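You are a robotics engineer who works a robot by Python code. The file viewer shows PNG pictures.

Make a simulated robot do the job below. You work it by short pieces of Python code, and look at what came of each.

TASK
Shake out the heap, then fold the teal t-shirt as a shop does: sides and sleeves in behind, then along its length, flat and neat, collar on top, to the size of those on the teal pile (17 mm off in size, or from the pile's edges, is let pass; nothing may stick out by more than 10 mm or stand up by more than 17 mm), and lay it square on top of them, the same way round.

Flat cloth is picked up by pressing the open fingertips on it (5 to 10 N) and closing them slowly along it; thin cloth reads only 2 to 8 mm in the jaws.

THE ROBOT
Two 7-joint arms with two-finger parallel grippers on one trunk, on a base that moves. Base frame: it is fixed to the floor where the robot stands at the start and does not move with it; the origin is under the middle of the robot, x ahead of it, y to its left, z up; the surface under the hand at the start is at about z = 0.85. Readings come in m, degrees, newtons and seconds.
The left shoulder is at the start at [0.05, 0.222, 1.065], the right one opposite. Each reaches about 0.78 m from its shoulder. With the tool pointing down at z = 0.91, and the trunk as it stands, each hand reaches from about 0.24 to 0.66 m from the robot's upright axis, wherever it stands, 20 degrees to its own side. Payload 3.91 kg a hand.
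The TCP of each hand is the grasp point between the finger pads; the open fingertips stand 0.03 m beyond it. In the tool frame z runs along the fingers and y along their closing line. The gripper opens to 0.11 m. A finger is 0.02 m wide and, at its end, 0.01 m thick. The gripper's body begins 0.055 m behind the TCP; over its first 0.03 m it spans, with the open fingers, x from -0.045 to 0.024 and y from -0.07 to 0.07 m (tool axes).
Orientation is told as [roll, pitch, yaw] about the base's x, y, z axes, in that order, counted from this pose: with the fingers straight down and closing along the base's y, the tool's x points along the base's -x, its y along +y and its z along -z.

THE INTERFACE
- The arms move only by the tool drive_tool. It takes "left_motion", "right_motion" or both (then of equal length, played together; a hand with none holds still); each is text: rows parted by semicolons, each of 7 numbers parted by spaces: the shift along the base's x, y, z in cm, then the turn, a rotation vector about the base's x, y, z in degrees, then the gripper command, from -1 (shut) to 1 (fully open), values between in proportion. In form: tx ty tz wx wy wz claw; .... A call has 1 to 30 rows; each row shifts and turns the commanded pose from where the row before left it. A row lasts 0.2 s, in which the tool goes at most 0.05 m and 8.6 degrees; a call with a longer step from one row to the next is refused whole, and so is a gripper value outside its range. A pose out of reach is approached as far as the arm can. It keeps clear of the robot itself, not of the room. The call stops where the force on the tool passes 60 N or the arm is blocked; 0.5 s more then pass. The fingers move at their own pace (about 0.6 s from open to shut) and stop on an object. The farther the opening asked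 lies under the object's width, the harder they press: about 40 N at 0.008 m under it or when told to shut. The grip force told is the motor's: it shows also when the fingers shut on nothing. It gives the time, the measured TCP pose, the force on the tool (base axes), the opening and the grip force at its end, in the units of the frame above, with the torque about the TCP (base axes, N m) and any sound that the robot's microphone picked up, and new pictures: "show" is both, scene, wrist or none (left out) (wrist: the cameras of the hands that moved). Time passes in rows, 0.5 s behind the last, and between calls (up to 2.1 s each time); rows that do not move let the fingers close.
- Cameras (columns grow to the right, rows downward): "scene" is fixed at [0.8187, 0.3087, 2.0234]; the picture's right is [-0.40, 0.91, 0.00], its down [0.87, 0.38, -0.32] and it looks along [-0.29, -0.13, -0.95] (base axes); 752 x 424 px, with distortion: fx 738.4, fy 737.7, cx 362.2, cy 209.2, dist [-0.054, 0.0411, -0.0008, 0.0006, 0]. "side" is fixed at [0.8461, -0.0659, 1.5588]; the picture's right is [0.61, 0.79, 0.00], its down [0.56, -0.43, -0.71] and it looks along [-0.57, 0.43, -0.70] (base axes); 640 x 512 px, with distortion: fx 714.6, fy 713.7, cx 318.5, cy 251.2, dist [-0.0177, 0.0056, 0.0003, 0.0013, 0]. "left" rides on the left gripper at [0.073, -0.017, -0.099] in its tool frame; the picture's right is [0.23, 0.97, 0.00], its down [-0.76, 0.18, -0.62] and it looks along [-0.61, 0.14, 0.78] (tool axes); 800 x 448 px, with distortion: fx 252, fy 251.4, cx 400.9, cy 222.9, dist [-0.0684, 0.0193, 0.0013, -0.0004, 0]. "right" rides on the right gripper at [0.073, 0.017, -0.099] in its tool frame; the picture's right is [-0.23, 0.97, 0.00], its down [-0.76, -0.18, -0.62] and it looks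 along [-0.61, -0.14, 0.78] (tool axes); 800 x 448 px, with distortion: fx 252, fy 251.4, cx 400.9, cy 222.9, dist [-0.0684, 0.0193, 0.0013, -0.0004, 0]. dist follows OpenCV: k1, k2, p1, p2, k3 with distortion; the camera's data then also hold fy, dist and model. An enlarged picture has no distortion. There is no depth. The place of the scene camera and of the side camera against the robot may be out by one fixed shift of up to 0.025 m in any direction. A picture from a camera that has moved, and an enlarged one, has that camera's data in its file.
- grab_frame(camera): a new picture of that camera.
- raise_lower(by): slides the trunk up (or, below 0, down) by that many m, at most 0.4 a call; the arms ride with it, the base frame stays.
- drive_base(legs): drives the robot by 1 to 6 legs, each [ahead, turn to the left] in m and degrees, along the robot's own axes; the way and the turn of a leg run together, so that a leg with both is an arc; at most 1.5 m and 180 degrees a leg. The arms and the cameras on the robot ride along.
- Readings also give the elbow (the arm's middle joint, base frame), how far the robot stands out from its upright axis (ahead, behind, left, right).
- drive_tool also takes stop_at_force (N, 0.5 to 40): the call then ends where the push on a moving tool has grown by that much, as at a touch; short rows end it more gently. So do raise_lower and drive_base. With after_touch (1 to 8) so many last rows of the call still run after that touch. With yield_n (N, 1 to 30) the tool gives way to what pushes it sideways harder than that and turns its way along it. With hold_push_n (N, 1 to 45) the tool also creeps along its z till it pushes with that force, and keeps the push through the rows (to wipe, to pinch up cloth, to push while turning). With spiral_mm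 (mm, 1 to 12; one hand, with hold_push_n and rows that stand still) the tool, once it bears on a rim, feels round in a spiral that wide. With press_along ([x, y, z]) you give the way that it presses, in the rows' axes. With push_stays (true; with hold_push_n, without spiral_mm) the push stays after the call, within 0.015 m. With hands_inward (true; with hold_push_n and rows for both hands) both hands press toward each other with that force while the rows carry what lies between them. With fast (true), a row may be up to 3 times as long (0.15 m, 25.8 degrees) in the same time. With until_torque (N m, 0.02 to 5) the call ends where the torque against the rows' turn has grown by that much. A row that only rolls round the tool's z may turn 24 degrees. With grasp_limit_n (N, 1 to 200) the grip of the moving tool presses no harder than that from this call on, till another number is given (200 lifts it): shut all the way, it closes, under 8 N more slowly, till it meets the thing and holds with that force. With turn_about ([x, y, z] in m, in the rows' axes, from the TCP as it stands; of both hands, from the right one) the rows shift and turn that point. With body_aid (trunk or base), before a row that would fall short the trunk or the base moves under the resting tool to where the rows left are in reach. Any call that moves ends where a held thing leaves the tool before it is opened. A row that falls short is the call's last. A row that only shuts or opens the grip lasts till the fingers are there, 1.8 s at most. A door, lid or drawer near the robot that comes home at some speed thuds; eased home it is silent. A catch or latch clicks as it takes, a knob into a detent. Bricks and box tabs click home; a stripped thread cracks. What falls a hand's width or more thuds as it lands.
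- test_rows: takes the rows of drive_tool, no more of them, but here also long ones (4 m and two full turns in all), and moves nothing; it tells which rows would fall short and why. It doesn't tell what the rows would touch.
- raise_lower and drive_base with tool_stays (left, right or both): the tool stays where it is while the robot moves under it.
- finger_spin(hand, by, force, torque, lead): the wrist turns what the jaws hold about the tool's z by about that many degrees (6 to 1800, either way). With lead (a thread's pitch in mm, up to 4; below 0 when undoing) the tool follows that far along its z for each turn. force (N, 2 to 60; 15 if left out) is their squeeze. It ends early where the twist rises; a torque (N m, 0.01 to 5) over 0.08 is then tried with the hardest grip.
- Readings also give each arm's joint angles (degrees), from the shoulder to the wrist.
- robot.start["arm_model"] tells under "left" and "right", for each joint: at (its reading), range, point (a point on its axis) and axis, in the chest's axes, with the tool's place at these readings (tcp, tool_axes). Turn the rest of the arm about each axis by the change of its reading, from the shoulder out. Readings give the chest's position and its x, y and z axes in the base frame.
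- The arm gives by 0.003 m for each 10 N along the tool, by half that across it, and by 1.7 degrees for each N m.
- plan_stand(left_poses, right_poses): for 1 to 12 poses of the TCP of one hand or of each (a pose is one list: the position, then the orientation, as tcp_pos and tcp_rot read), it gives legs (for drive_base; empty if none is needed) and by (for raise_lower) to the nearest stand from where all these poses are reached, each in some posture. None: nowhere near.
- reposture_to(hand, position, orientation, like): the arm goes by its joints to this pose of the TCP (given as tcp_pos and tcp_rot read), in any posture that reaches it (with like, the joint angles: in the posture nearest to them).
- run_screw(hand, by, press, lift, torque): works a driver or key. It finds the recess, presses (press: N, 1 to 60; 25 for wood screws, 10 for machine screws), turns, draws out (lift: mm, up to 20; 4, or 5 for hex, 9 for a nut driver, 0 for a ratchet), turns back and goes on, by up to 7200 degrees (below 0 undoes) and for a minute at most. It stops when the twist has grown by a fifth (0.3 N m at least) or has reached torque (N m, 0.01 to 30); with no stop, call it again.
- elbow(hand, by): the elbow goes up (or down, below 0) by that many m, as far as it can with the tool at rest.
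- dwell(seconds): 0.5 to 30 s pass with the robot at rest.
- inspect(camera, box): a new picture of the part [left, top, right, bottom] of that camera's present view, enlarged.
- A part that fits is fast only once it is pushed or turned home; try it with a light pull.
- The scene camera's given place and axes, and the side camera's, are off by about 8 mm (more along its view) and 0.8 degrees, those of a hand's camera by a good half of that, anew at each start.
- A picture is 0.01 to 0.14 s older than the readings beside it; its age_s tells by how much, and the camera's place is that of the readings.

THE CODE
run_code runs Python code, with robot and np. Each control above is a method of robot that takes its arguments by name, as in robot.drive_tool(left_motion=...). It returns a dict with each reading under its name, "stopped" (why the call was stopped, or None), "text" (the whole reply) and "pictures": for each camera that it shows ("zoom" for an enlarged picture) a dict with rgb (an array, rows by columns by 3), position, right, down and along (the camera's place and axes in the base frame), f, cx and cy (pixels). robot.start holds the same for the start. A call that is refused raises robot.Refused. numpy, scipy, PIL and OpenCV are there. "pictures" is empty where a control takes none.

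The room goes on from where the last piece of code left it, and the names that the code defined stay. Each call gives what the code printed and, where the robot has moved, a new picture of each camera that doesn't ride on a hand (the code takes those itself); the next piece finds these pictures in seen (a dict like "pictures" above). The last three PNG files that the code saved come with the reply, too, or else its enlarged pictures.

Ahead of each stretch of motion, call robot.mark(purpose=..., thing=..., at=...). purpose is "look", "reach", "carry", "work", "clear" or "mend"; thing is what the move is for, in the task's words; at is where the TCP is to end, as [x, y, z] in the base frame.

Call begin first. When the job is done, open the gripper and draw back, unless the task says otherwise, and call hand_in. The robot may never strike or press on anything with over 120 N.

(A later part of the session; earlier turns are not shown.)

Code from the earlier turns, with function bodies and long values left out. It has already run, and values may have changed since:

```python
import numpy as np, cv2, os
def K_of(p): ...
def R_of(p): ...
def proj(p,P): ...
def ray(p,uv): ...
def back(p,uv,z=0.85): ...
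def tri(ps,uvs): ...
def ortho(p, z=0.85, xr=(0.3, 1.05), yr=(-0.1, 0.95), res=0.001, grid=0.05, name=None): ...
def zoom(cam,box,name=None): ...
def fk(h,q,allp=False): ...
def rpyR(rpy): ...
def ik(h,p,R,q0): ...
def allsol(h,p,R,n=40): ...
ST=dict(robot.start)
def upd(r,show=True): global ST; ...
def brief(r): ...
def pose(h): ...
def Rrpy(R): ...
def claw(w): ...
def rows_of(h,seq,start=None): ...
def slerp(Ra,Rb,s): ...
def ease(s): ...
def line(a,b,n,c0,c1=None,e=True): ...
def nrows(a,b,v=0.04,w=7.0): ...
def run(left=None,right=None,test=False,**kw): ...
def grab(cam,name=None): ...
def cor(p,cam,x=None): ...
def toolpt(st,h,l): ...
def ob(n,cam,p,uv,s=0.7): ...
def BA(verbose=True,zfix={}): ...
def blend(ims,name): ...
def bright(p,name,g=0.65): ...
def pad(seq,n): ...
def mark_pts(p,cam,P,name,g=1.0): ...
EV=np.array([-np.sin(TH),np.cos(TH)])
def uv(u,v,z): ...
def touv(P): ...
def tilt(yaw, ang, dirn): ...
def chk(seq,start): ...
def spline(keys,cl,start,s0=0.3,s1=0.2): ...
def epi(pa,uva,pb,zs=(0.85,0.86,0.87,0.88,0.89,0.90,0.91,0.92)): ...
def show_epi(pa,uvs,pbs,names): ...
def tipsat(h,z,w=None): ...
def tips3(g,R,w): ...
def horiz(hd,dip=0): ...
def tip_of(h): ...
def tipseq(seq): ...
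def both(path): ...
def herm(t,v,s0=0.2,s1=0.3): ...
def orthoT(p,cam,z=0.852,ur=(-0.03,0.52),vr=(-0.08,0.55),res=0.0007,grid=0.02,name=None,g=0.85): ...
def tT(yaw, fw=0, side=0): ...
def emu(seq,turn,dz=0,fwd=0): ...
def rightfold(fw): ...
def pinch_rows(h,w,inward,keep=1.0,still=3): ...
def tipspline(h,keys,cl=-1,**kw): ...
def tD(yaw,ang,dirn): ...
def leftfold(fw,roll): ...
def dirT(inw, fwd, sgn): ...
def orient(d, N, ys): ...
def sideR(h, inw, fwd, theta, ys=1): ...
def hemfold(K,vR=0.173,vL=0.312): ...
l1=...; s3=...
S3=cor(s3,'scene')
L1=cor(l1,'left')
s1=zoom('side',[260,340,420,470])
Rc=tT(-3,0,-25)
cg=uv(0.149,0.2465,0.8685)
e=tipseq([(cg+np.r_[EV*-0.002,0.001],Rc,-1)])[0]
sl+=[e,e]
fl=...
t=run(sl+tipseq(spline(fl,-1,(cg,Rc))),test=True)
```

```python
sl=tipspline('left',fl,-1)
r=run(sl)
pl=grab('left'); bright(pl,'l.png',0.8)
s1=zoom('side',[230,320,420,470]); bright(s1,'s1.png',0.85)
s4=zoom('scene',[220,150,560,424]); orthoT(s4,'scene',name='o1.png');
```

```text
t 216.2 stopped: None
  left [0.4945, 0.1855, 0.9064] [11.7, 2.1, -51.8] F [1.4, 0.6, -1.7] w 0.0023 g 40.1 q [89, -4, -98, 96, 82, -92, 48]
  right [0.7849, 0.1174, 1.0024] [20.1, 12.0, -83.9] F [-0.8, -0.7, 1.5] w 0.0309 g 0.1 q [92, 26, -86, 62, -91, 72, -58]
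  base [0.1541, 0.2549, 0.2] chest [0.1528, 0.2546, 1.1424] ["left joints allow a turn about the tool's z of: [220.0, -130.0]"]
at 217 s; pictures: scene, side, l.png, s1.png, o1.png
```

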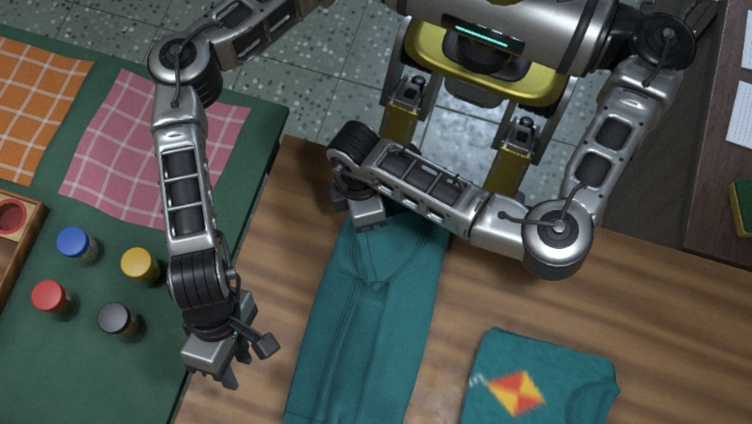

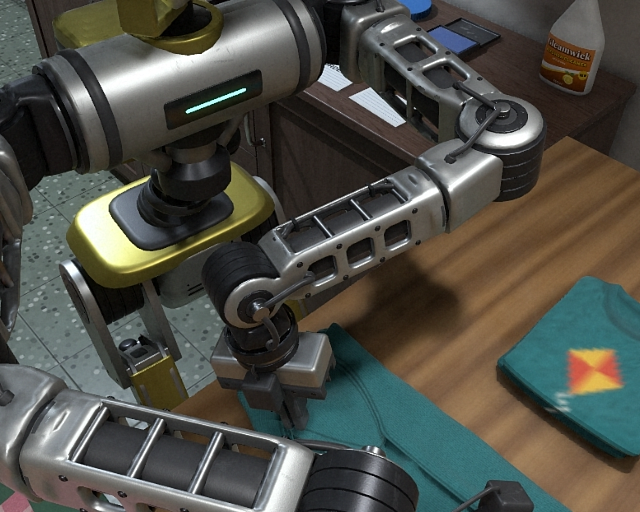

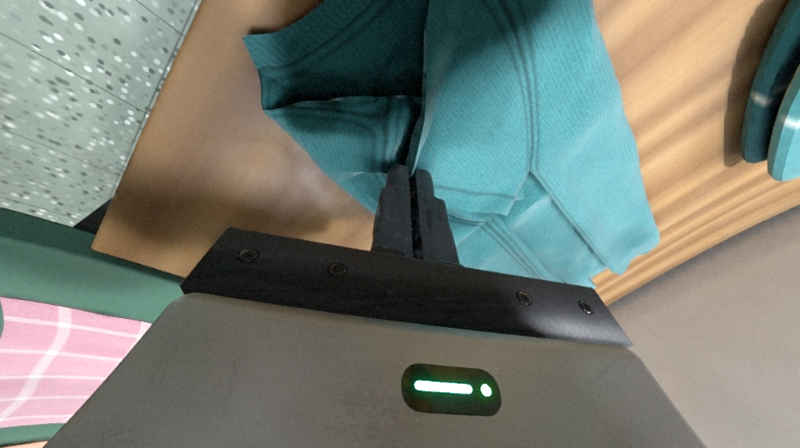

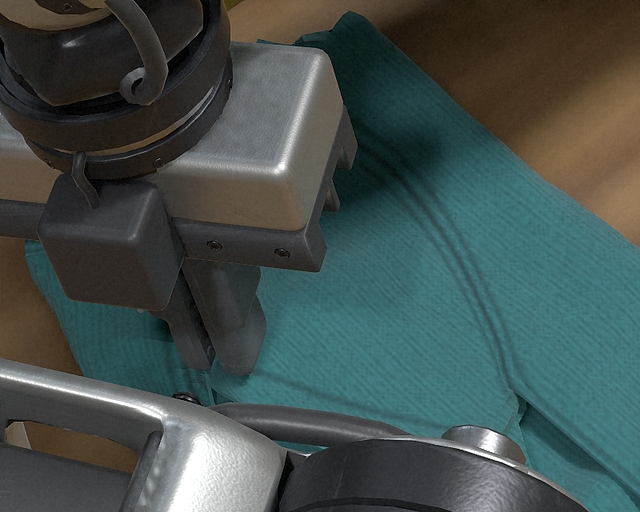

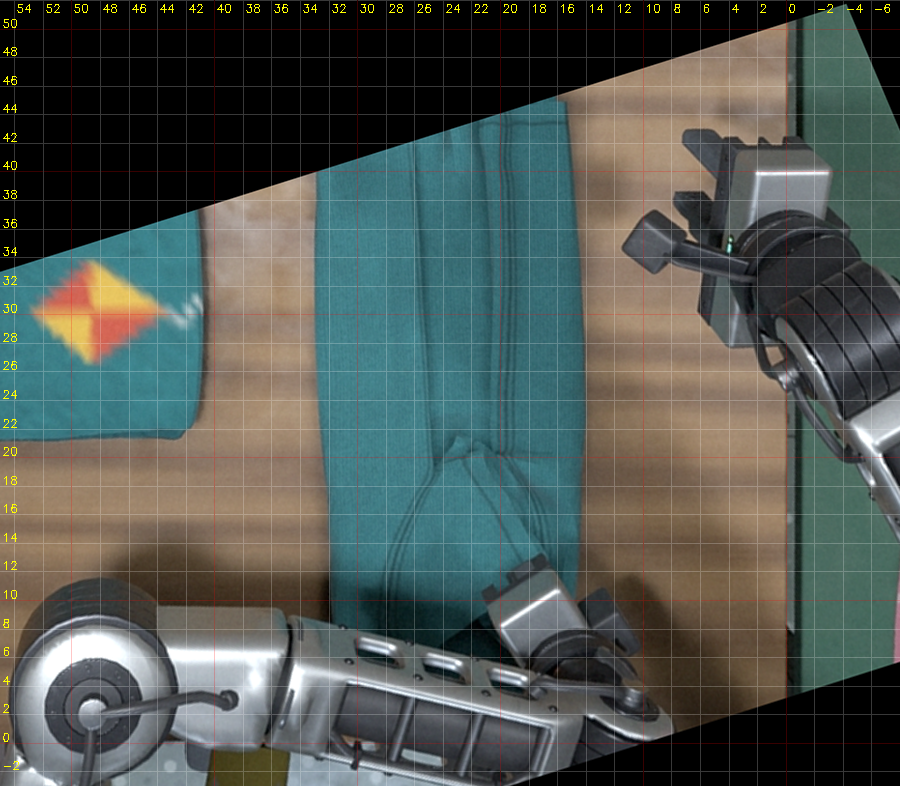

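```python
sl=tipspline('left',[(2,uv(0.123,0.182,0.872),tD(-58,12,40))],-1); sl.append((sl[-1][0],sl[-1][1],claw(0.013)))
r=run(sl)
Rc=tT(0,0,-25); cg=uv(0.265,0.203,0.862)
robot.mark(purpose='mend',thing='right side fold of the teal t-shirt (draw its middle in)',at=[float(v) for v in cg-Rc[:,2]*0.03])
sl=tipspline('left',[(3,uv(0.118,0.178,0.905),tD(-56,10,40)),(8,uv(0.20,0.21,0.925),tT(-25,0,-12)),(13,cg-Rc[:,2]*0.045,Rc)],([0,3,13],[claw(0.013),claw(0.013),claw(0.026)]))
print(chk(sl,pose('left')))
t=run(sl,test=True)
if 'every row' in t['text']:
    r=run(sl)
    g=tipseq([(cg,Rc,0)])[0]
    l1=zoom('left',[250,20,570,220]); mark_pts(l1,'left',tips3(g[0],Rc,0.026),'m.png',0.8)
    s3=zoom('scene',[290,170,470,360]); bright(s3,'s3.png',0.85)
    s4=zoom('scene',[220,150,560,424]); orthoT(s4,'scene',name='o1.png')
```

```text
t 222.0 stopped: None
  left [0.4942, 0.1815, 0.901] [11.9, 1.4, -51.7] F [0.7, 2.2, -0.9] w 0.0133 g 0.0 q [88, -4, -99, 96, 81, -91, 49]
  right [0.7849, 0.1174, 1.0023] [20.1, 12.0, -83.9] F [-1.1, -0.7, 1.6] w 0.0309 g 0.0 q [92, 26, -86, 62, -91, 72, -58]
  base [0.1541, 0.2549, 0.2] chest [0.1528, 0.2547, 1.1423] ["left joints allow a turn about the tool's z of: [220.0, -130.0]"]
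(13, np.float64(0.0245), np.float64(7.48))
every row is in reach
t 225.2 stopped: None
  left [0.6354, 0.2528, 0.9303] [-24.9, 0.2, 5.7] F [-1.2, 1.5, 2.0] w 0.0267 g 0.2 q [79, 23, -82, 87, 89, -70, 67]
  right [0.7849, 0.1173, 1.0024] [20.1, 12.0, -83.9] F [-0.9, 1.4, 0.7] w 0.0309 g 0.1 q [92, 26, -87, 62, -90, 71, -58]
  base [0.1541, 0.2549, 0.2] chest [0.1528, 0.2547, 1.1424] ["left joints allow a turn about the tool's z of: [230.0, -100.0]"]
at 225 s; pictures: scene, side, m.png, s3.png, o1.png
```

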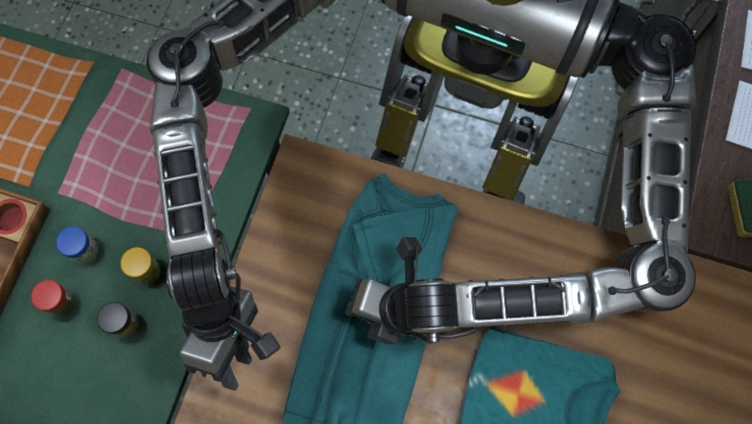

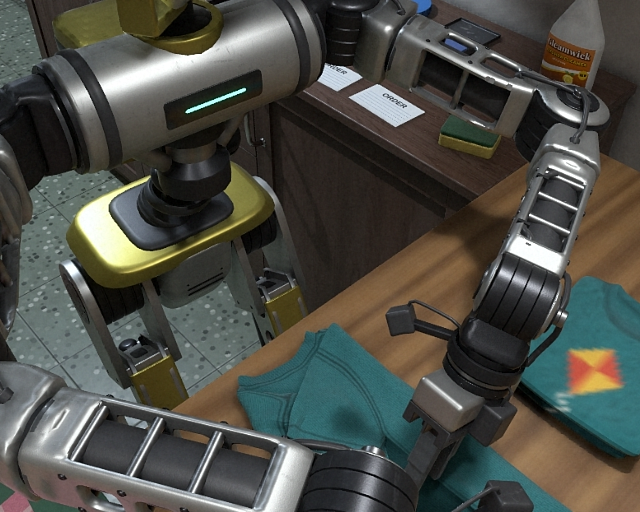

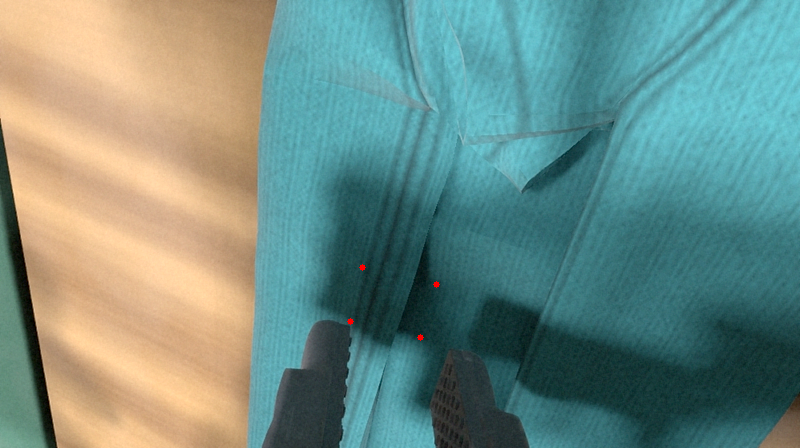

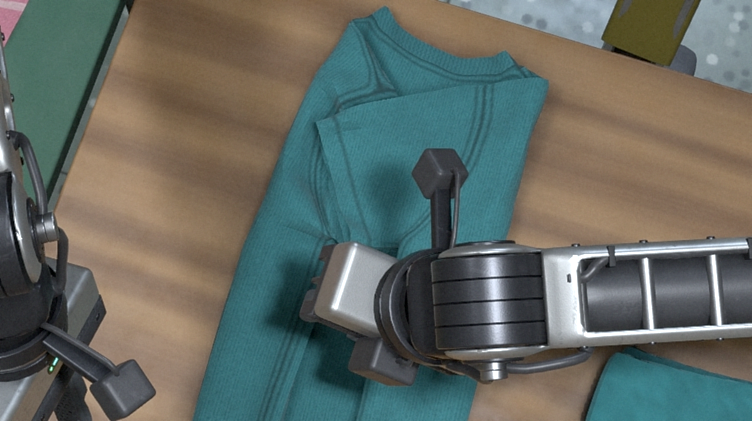

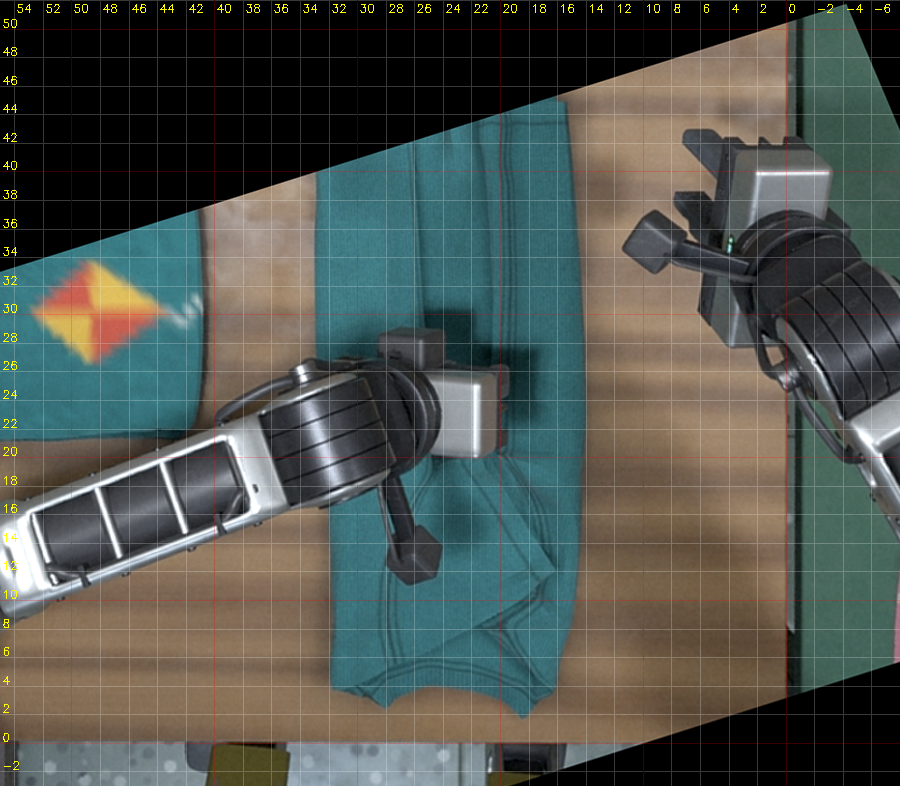

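```python
L1=cor(l1,'left')
for n,px in(('seam',(378,270)),('edge',(418,270)),('outer',(255,270)),('L edge',(565,270))):
    print(n,[touv(back(L1,[px],z)[0]).round(4).tolist() for z in(0.853,0.858,0.863,0.868)])
orthoT(s3,'scene',z=0.86,ur=(0.2,0.36),vr=(0.12,0.34),res=0.0003,grid=0.01,name='o1.png');
```

```text
seam [[0.2592, 0.1918, 0.853], [0.2574, 0.1937, 0.858], [0.2555, 0.1955, 0.863], [0.2537, 0.1974, 0.868]]
edge [[0.2539, 0.2063, 0.853], [0.2522, 0.2078, 0.858], [0.2505, 0.2093, 0.863], [0.2488, 0.2107, 0.868]]
outer [[0.278, 0.1404, 0.853], [0.2757, 0.1437, 0.858], [0.2733, 0.147, 0.863], [0.271, 0.1503, 0.868]]
L edge [[0.2369, 0.2525, 0.853], [0.2357, 0.2526, 0.858], [0.2345, 0.2528, 0.863], [0.2333, 0.253, 0.868]]
at 225 s; pictures: o1.png
```

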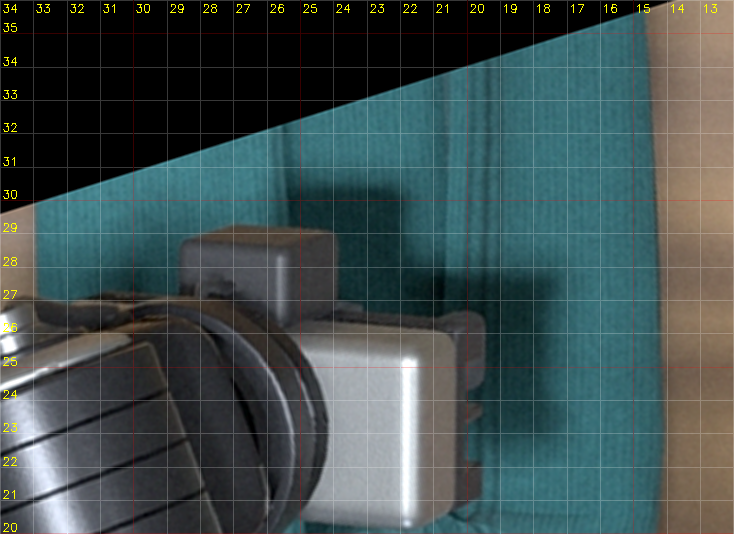

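```python
cg=uv(0.268,0.2005,0.8600)
sl=tipspline('left',[(4,cg,Rc)],claw(0.026)); e=tipseq([(cg+np.r_[EV*-0.002,0.0],Rc,-1)])[0]; sl+=[e,e]
r=run(sl)
z=zoom('left',[290,70,530,215]); bright(z,'m.png',0.8)
if ST['left_gripper_width']>0.0012:
    sl=tipspline('left',[(2,uv(0.268,0.204,0.867),Rc),(6,uv(0.268,0.222,0.866),tT(0,0,-30))],-1)
    r=run(sl)
    z=zoom('left',[220,20,600,235]); bright(z,'m2.png',0.8)
    s4=zoom('scene',[220,150,560,424]); orthoT(s4,'scene',name='o1.png')
```

```text
t 226.6 stopped: None
  left [0.6402, 0.23, 0.8868] [-25.1, -0.5, 6.1] F [-1.5, 0.8, -0.6] w 0.002 g 40.6 q [75, 19, -84, 82, 85, -66, 66]
  right [0.7849, 0.1175, 1.0024] [20.1, 12.0, -83.9] F [-1.1, 1.4, 0.8] w 0.0309 g 0.0 q [92, 26, -87, 62, -90, 71, -58]
  base [0.1541, 0.2549, 0.2] chest [0.1528, 0.2547, 1.1424] ["left joints allow a turn about the tool's z of: [230.0, -110.0]"]
t 228.2 stopped: None
  left [0.6381, 0.2559, 0.8929] [-29.9, 0.5, 6.1] F [-1.6, 1.9, 1.1] w 0.002 g 40.0 q [72, 25, -81, 86, 88, -64, 62]
  right [0.7849, 0.1174, 1.0023] [20.1, 12.1, -83.9] F [-0.9, 1.5, 0.9] w 0.0309 g 0.2 q [92, 26, -87, 62, -90, 71, -58]
  base [0.1541, 0.2549, 0.2] chest [0.1529, 0.2547, 1.1424] ["left joints allow a turn about the tool's z of: [230.0, -110.0]"]
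at 228 s; pictures: scene, side, m.png, m2.png, o1.png
```

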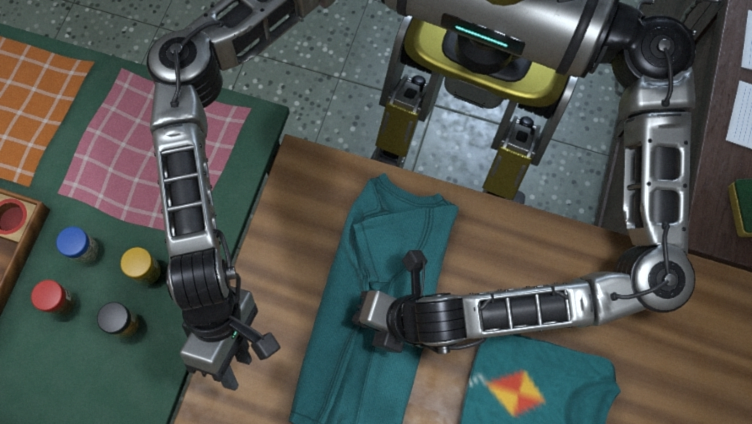

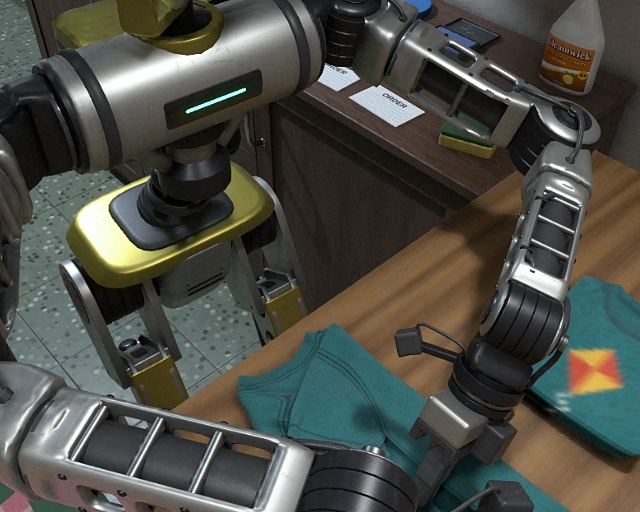

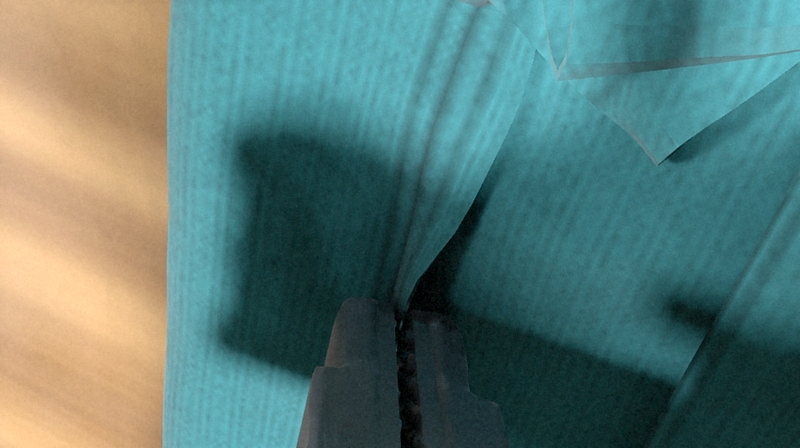

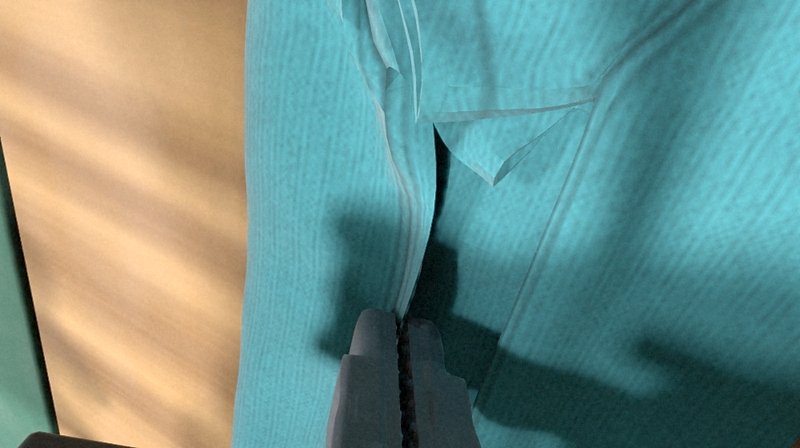

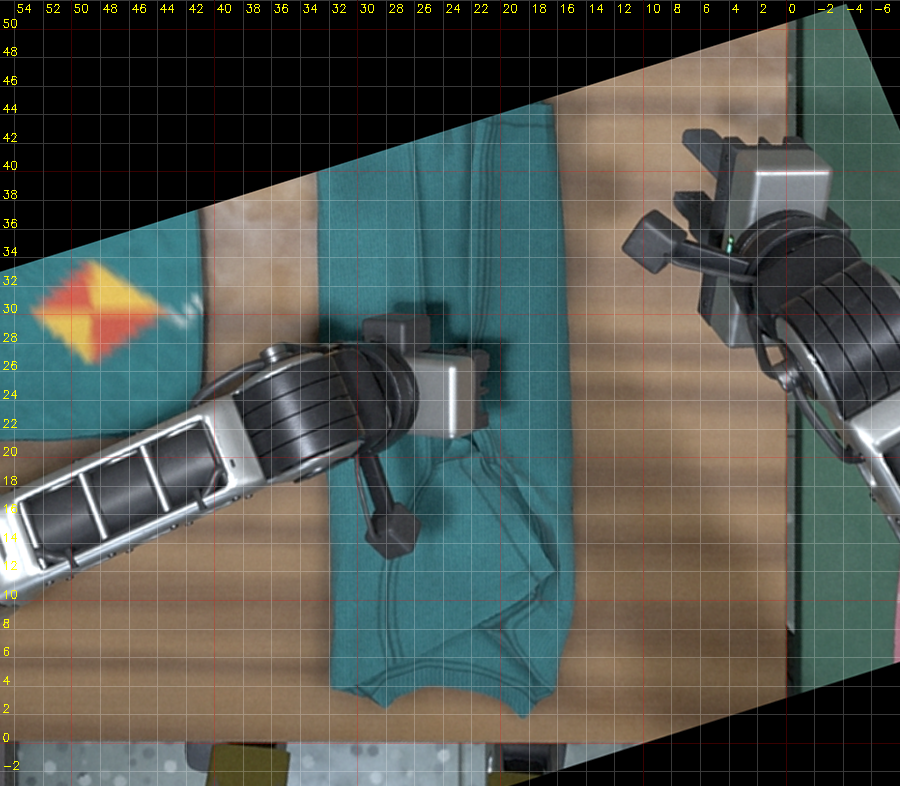

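```python
sl=tipspline('left',[(2,uv(0.268,0.222,0.864),tT(0,0,-30))],-1); sl.append((sl[-1][0],sl[-1][1],claw(0.012)))
r=run(sl)
FW=16
RLp=sideR('left',10,FW,0); RRp=sideR('right',10,FW,0)
hL=uv(0.432,0.326,0.895); hR=uv(0.432,0.165,0.895)
sl=tipspline('left',[(3,uv(0.27,0.238,0.895),tT(0,0,-28)),(9,uv(0.37,0.31,0.925),sideR('left',16,10,0)),(14,hL,RLp)],([0,3,14],[claw(0.012),claw(0.012),claw(0.032)]))
sr=tipspline('right',[(14,hR,RRp)],claw(0.032))
print(chk(sl,pose('left')),chk(sr,pose('right')))
dn=[tipseq([(uv(0.443,0.315,0.855),RLp,0)]),tipseq([(uv(0.443,0.173,0.855),RRp,0)])]
t=run(sl+dn[0],sr+dn[1],test=True)
if 'every row' in t['text']:
    robot.mark(purpose='reach',thing='hem of the teal t-shirt',at=[float(v) for v in dn[1][0][0]])
    r=run(sl,sr)
    l1=zoom('left',[230,20,590,225]); r1=zoom('right',[220,20,580,225])
    orthoT(l1,'left',z=0.856,ur=(0.37,0.49),vr=(0.24,0.39),res=0.00025,grid=0.01,name='o1.png')
    orthoT(r1,'right',z=0.856,ur=(0.37,0.49),vr=(0.10,0.25),res=0.00025,grid=0.01,name='o2.png')
    s4=zoom('scene',[220,150,560,424]); orthoT(s4,'scene',name='o3.png')
```

```text
t 229.1 stopped: None
  left [0.6379, 0.2559, 0.889] [-30.1, 0.1, 6.1] F [-3.6, 2.1, 2.1] w 0.012 g 0.2 q [72, 25, -81, 86, 87, -63, 62]
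  right [0.7849, 0.1174, 1.0024] [20.1, 12.0, -83.9] F [-0.9, 1.4, 0.7] w 0.0309 g 0.0 q [92, 26, -87, 62, -90, 71, -58]
  base [0.1541, 0.2549, 0.2] chest [0.1528, 0.2547, 1.1424] ["left joints allow a turn about the tool's z of: [230.0, -110.0]"]
(14, np.float64(0.0255), np.float64(2.6)) (14, np.float64(0.011), np.float64(6.4))
every row is in reach
t 232.6 stopped: None
  left [0.7825, 0.3653, 0.9236] [-10.3, -16.1, 8.4] F [0.0, 2.2, 1.0] w 0.033 g 0.0 q [84, 18, -86, 57, 79, -70, 46]
  right [0.8003, 0.1952, 0.9238] [-10.6, 15.7, -176.8] F [-1.0, -2.1, 1.2] w 0.0309 g 0.1 q [85, 8, -88, 41, -93, 68, 29]
  base [0.1541, 0.2549, 0.2] chest [0.1528, 0.2547, 1.1424] ["left joints allow a turn about the tool's z of: [210.0, -130.0]", "right joints allow a turn about the tool's z of: [140.0, -200.0]"]
at 233 s; pictures: scene, side, o1.png, o2.png, o3.png
```

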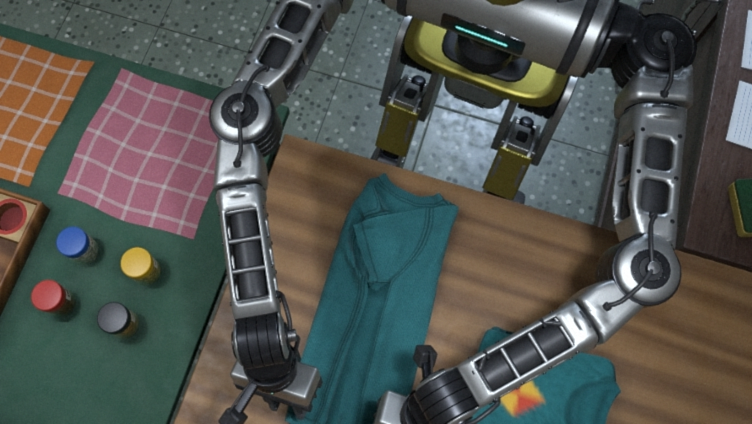

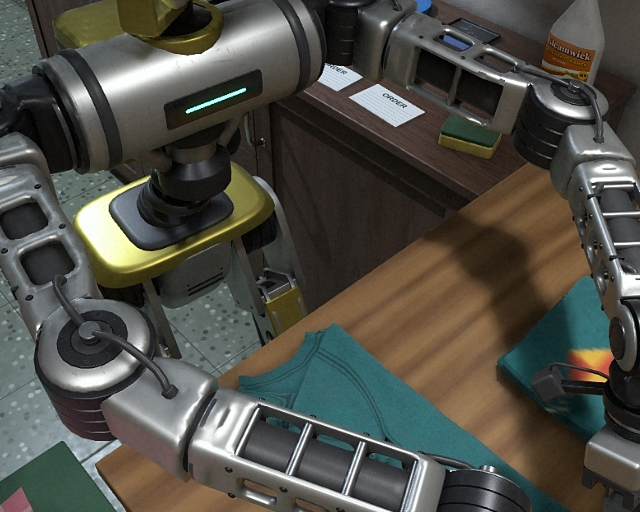

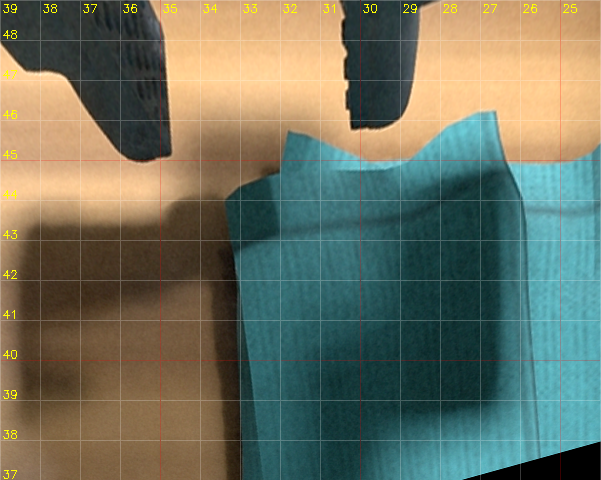

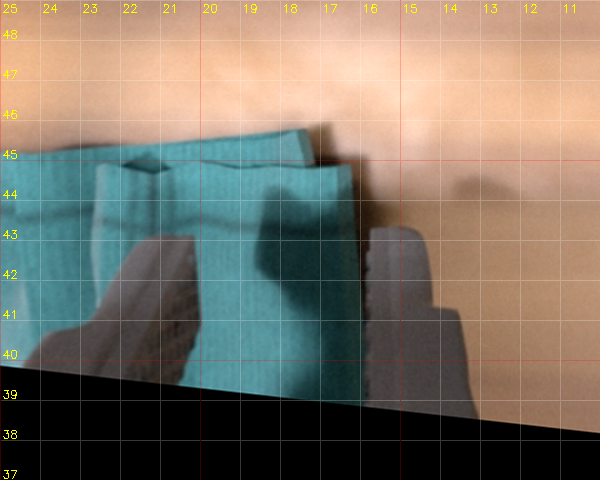

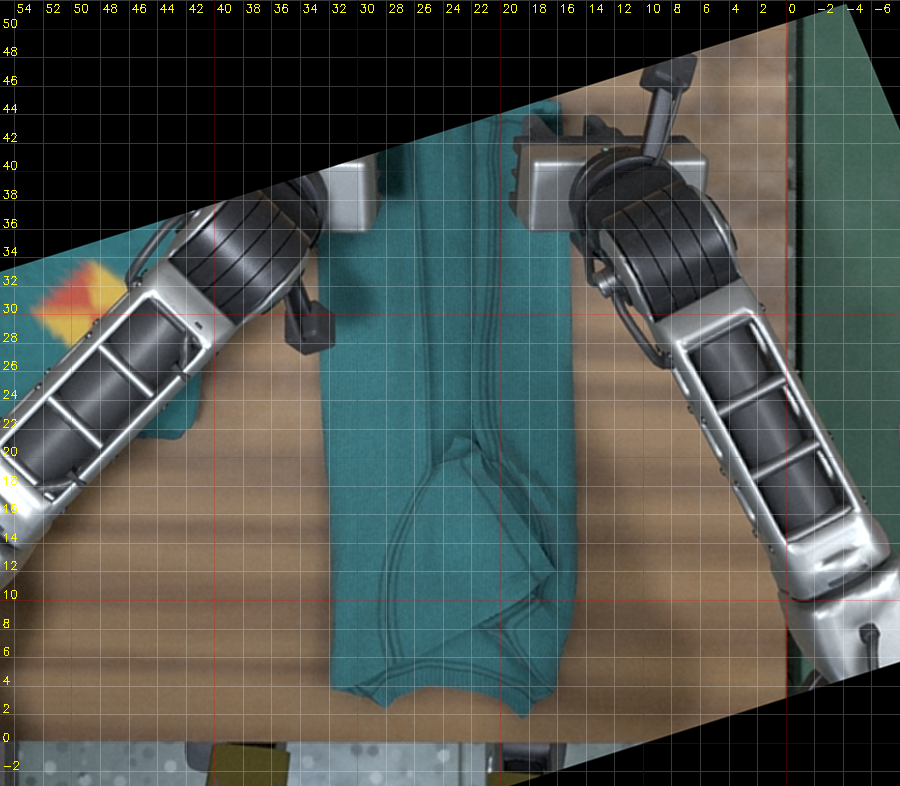

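```python
RLp=sideR('left',6,FW,0); RRp=sideR('right',6,FW,0)
WL,WR=0.033,0.031
cL=uv(0.437,0.3178,0.861); cR=uv(0.440,0.174,0.861)
sl=tipspline('left',[(4,cL,RLp)],claw(WL)); sr=tipspline('right',[(4,cR,RRp)],claw(WR))
t=run(sl,sr,test=True)
if 'every row' in t['text']:
    r=run(sl,sr)
    sl=pinch_rows('left',WL,-np.r_[EV,0],still=4); sr=pinch_rows('right',WR,np.r_[EV,0],still=4)
    r=run(sl,sr,hold_push_n=7)
    print(touv(tip_of('left')),touv(tip_of('right')))
    l1=zoom('left',[290,70,530,215]); r1=zoom('right',[280,90,520,235]); bright(l1,'l.png',0.7); bright(r1,'r.png',0.7)
```

```text
every row is in reach
t 233.9 stopped: None
  left [0.7886, 0.3557, 0.8896] [-6.5, -15.7, 7.8] F [-0.3, 1.5, 0.7] w 0.033 g 0.1 q [82, 12, -88, 49, 77, -69, 45]
  right [0.8079, 0.2075, 0.8894] [-6.2, 16.1, -176.0] F [-0.9, 2.1, 1.7] w 0.0309 g 0.0 q [83, 0, -90, 29, -95, 66, 25]
  base [0.1541, 0.2549, 0.2] chest [0.1528, 0.2548, 1.1424] ["left joints allow a turn about the tool's z of: [210.0, -130.0]", "right joints allow a turn about the tool's z of: [140.0, -190.0]"]
t 235.7 stopped: None
  left [0.793, 0.3421, 0.8846] [-6.5, -16.2, 8.1] F [-1.3, 3.7, 6.4] w 0.0046 g 18.3 q [81, 9, -88, 45, 76, -68, 44]
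  right [0.8085, 0.2206, 0.8844] [-6.2, 16.2, -175.9] F [-1.0, -3.3, 4.9] w 0.0046 g 26.1 q [82, -5, -90, 22, -94, 66, 23]
  base [0.1541, 0.2549, 0.2] chest [0.1518, 0.2545, 1.1424] ["left joints allow a turn about the tool's z of: [210.0, -130.0]", "right joints allow a turn about the tool's z of: [150.0, -190.0]"]
[0.44  0.304 0.856] [0.443 0.187 0.856]
at 236 s; pictures: scene, side, l.png, r.png
```

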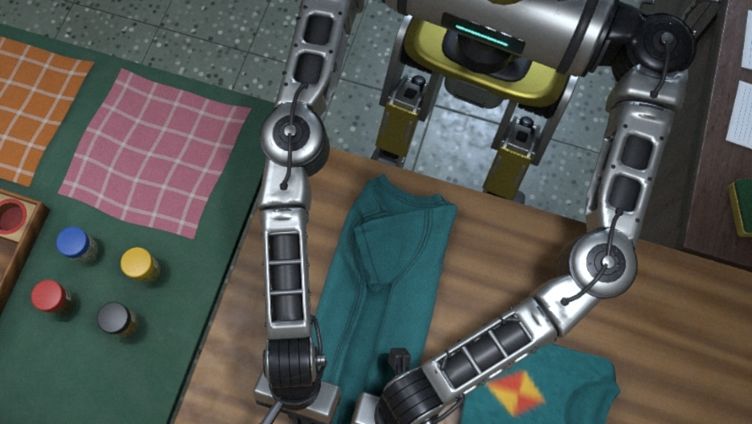

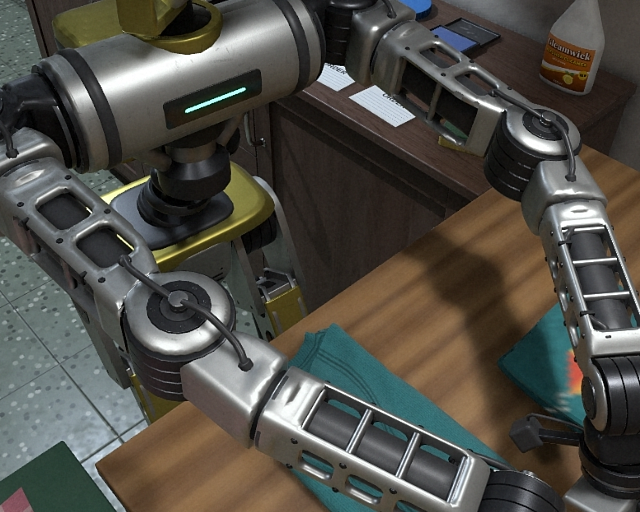

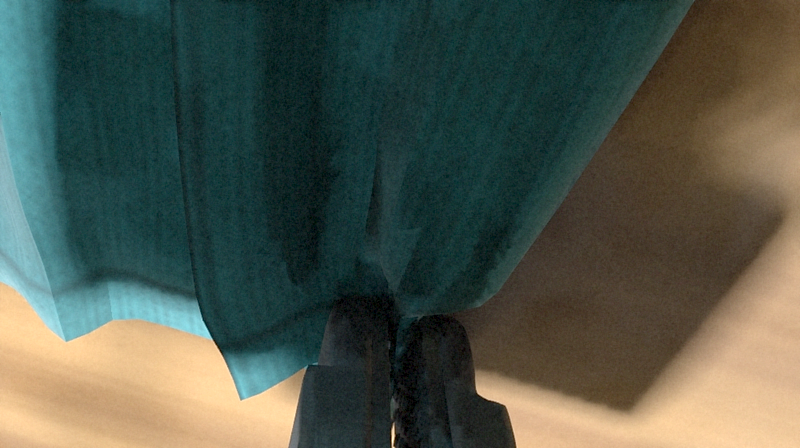

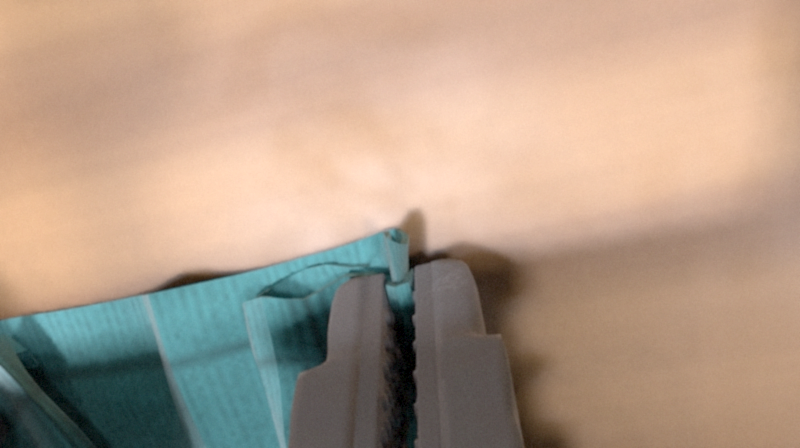

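```python
K=np.array([[0,0.4415,0.856,6,16,0,0],[4,0.432,0.890,22,14,22,0.0],[8,0.402,0.943,40,10,48,0.1],[13,0.337,0.995,55,4,76,0.35],[18,0.247,1.013,60,0,102,0.6],[23,0.157,0.986,56,-4,130,0.85],[27,0.094,0.938,50,-8,153,1],[30,0.066,0.898,45,-10,168,1]])
fs=[herm(K[:,0],K[:,j],0.6,0.5) for j in range(1,7)]
sl=[];sr=[]
for i in range(1,31):
    u,z,a,b,th,s=[float(f(i)) for f in fs]
    sl.append((uv(u-0.0015,0.304-0.006*s,z),sideR('left',a,b,th),-1)); sr.append((uv(u+0.0015,0.187-0.009*s,z),sideR('right',a,b,th),-1))
sl=tipseq(sl); sr=tipseq(sr)
print(chk(sl,pose('left')),chk(sr,pose('right')))
t=run(sl,sr,test=True)
if 'every row' in t['text'] and max(chk(sl,pose('left'))[2],chk(sr,pose('right'))[2])<8.6:
    robot.mark(purpose='work',thing='teal t-shirt (fold along its length)',at=[float(v) for v in sr[-1][0]])
    r=run(sl,sr)
    s4=zoom('scene',[260,150,530,380]); orthoT(s4,'scene',z=0.86,ur=(-0.03,0.33),vr=(0.08,0.40),res=0.0005,name='o1.png')
    pl=grab('left'); bright(pl,'l.png',0.8); pr=grab('right'); bright(pr,'r.png',0.8)
```

```text
(30, np.float64(0.0201), np.float64(7.42)) (30, np.float64(0.02), np.float64(7.42))
every row is in reach
t 242.2 stopped: None
  left [0.4325, 0.3151, 0.9142] [43.8, -15.1, -172.5] F [-1.5, 2.5, 0.6] w 0.0035 g 40.0 q [44, 55, -63, 133, 87, -58, -102]
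  right [0.4521, 0.1567, 0.9149] [43.6, 15.6, 4.2] F [1.8, 0.9, 3.0] w 0.0043 g 26.0 q [41, 56, -54, 124, -78, 70, -124]
  base [0.1541, 0.2549, 0.2] chest [0.1529, 0.2547, 1.1425] ["left joints allow a turn about the tool's z of: [70.0, -270.0]", "right joints allow a turn about the tool's z of: [300.0, -50.0]"]
at 242 s; pictures: scene, side, o1.png, l.png, r.png
```

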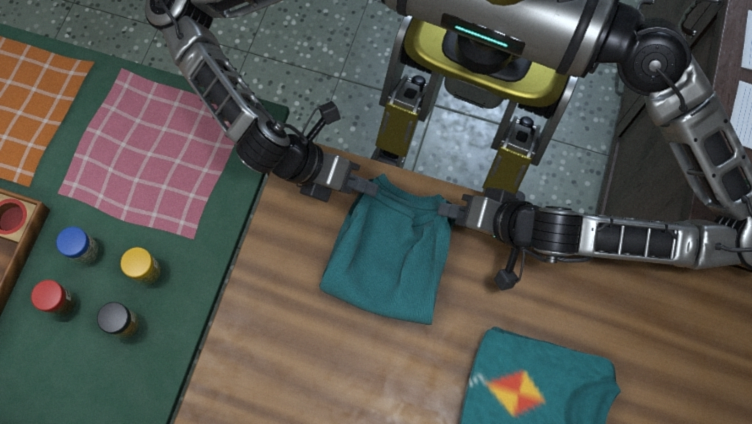

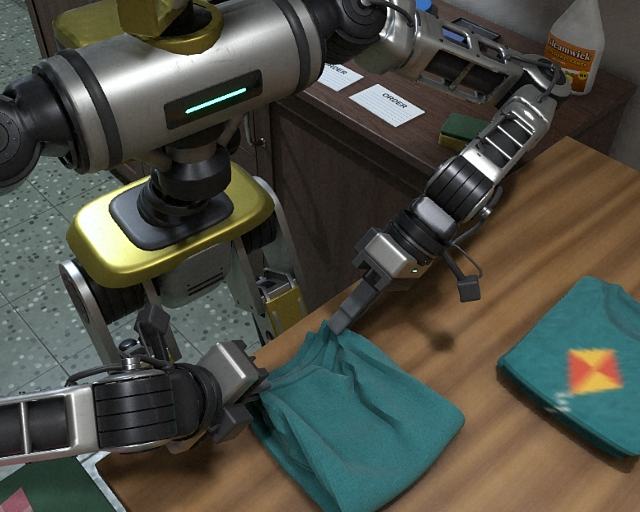

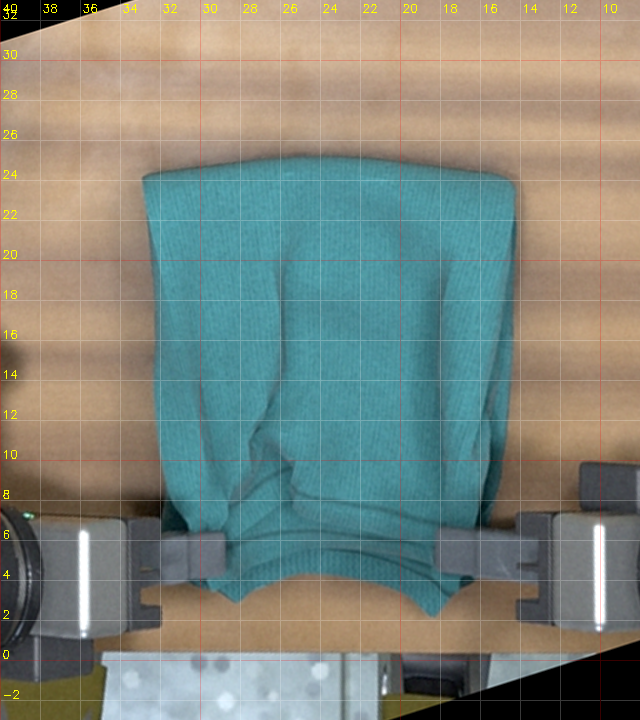

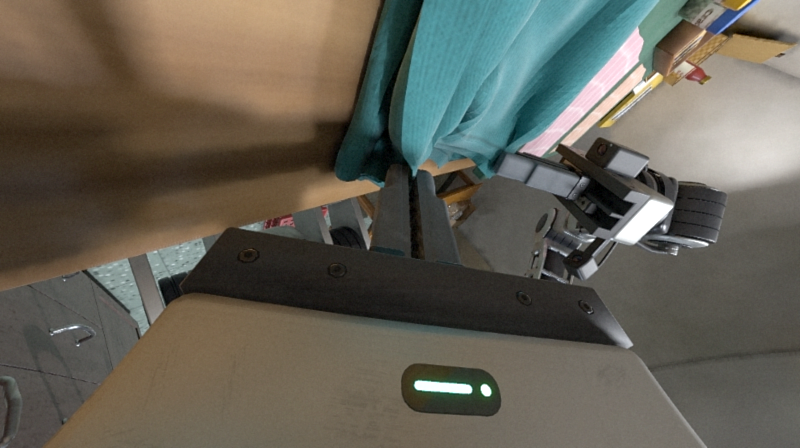

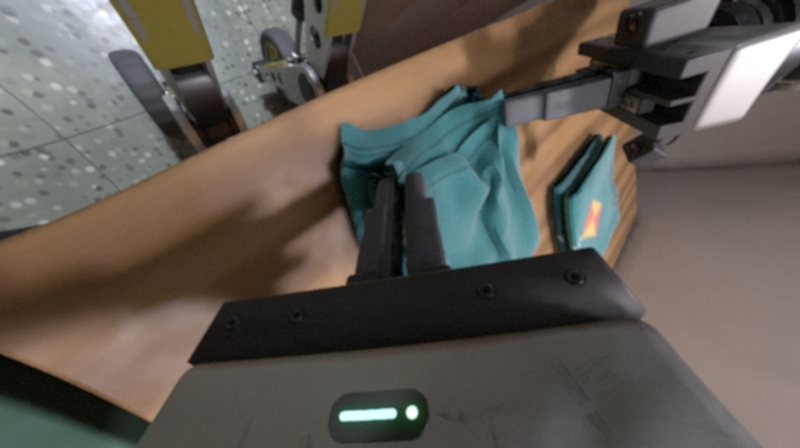

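```python
import inspect as _insp
for h in ['left','right']:
    print(h, touv(tip_of(h)), pose(h)[0])
ps=grab('scene'); pd=grab('side'); pl=grab('left'); pr=grab('right')
print(ST.keys())
```

```text
left [0.065 0.297 0.893] [0.432 0.315 0.914]
right [0.068 0.179 0.894] [0.452 0.157 0.915]
dict_keys(['stopped', 'text', 'clock', 'left_tcp_pos', 'left_tcp_rot', 'left_contact_force', 'left_torque', 'left_gripper_width', 'left_grasp_force', 'left_joint angles', 'left_elbow', 'right_tcp_pos', 'right_tcp_rot', 'right_contact_force', 'right_torque', 'right_gripper_width', 'right_grasp_force', 'right_joint angles', 'right_elbow', 'trunk travel left (down, up)', 'robot x, y, heading', 'stands out', 'chest position', 'chest axes', 'pictures', 'arm_model', "right joints allow a turn about the tool's z of", "left joints allow a turn about the tool's z of", 'stopped in row 6 (right hand)', 'left_mean force', 'right_mean force', 'left hand out of reach, approached as far as the arm can'])
at 242 s; pictures: none, as the robot has not moved
```

```python
z1=zoom('side',[0,130,420,466],'zs.png') if False else None
o=orthoT(pd,'side',z=0.865,ur=(-0.03,0.45),vr=(0.05,0.66),res=0.0007,name='o_side.png')
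o=orthoT(ps,'scene',z=0.865,ur=(-0.03,0.45),vr=(0.05,0.66),res=0.0007,name='o_scene.png')
bright(pd,'side_b.png',0.85)
```

```text
at 242 s; pictures: o_side.png, o_scene.png, side_b.png
```

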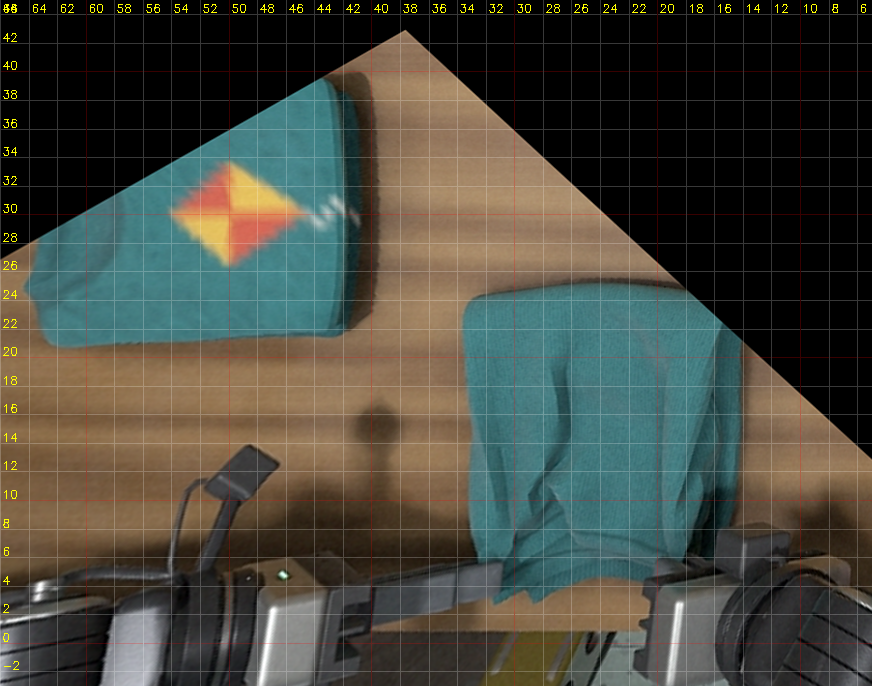

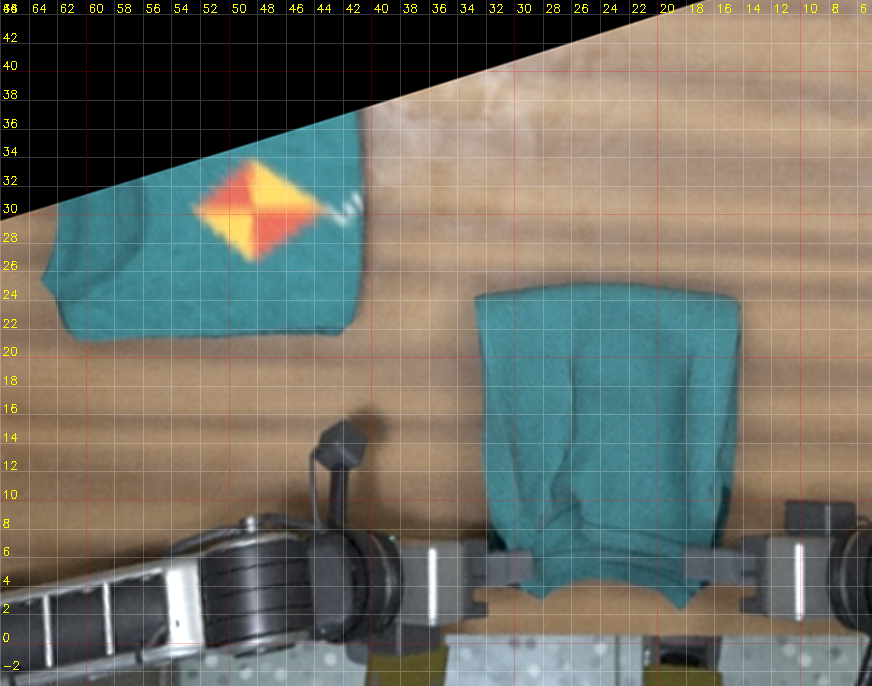

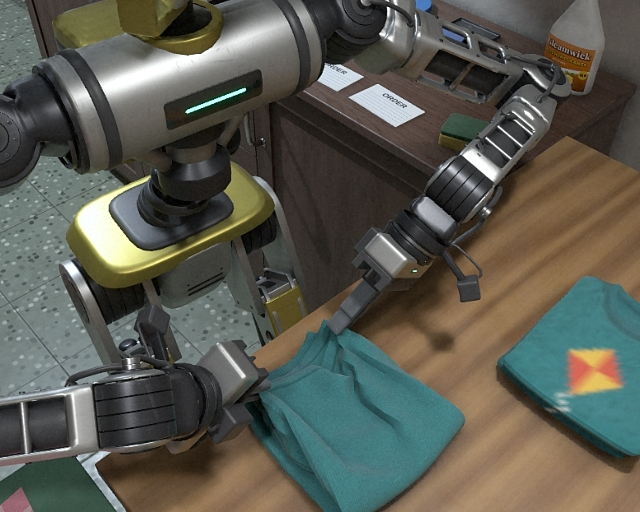

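```python
bright(pl,'l.png',0.75); bright(pr,'r.png',0.75)
z=zoom('side',[230,290,450,466]); bright(z,'zs.png',0.75)
```

```text
at 242 s; pictures: l.png, r.png, zs.png
```

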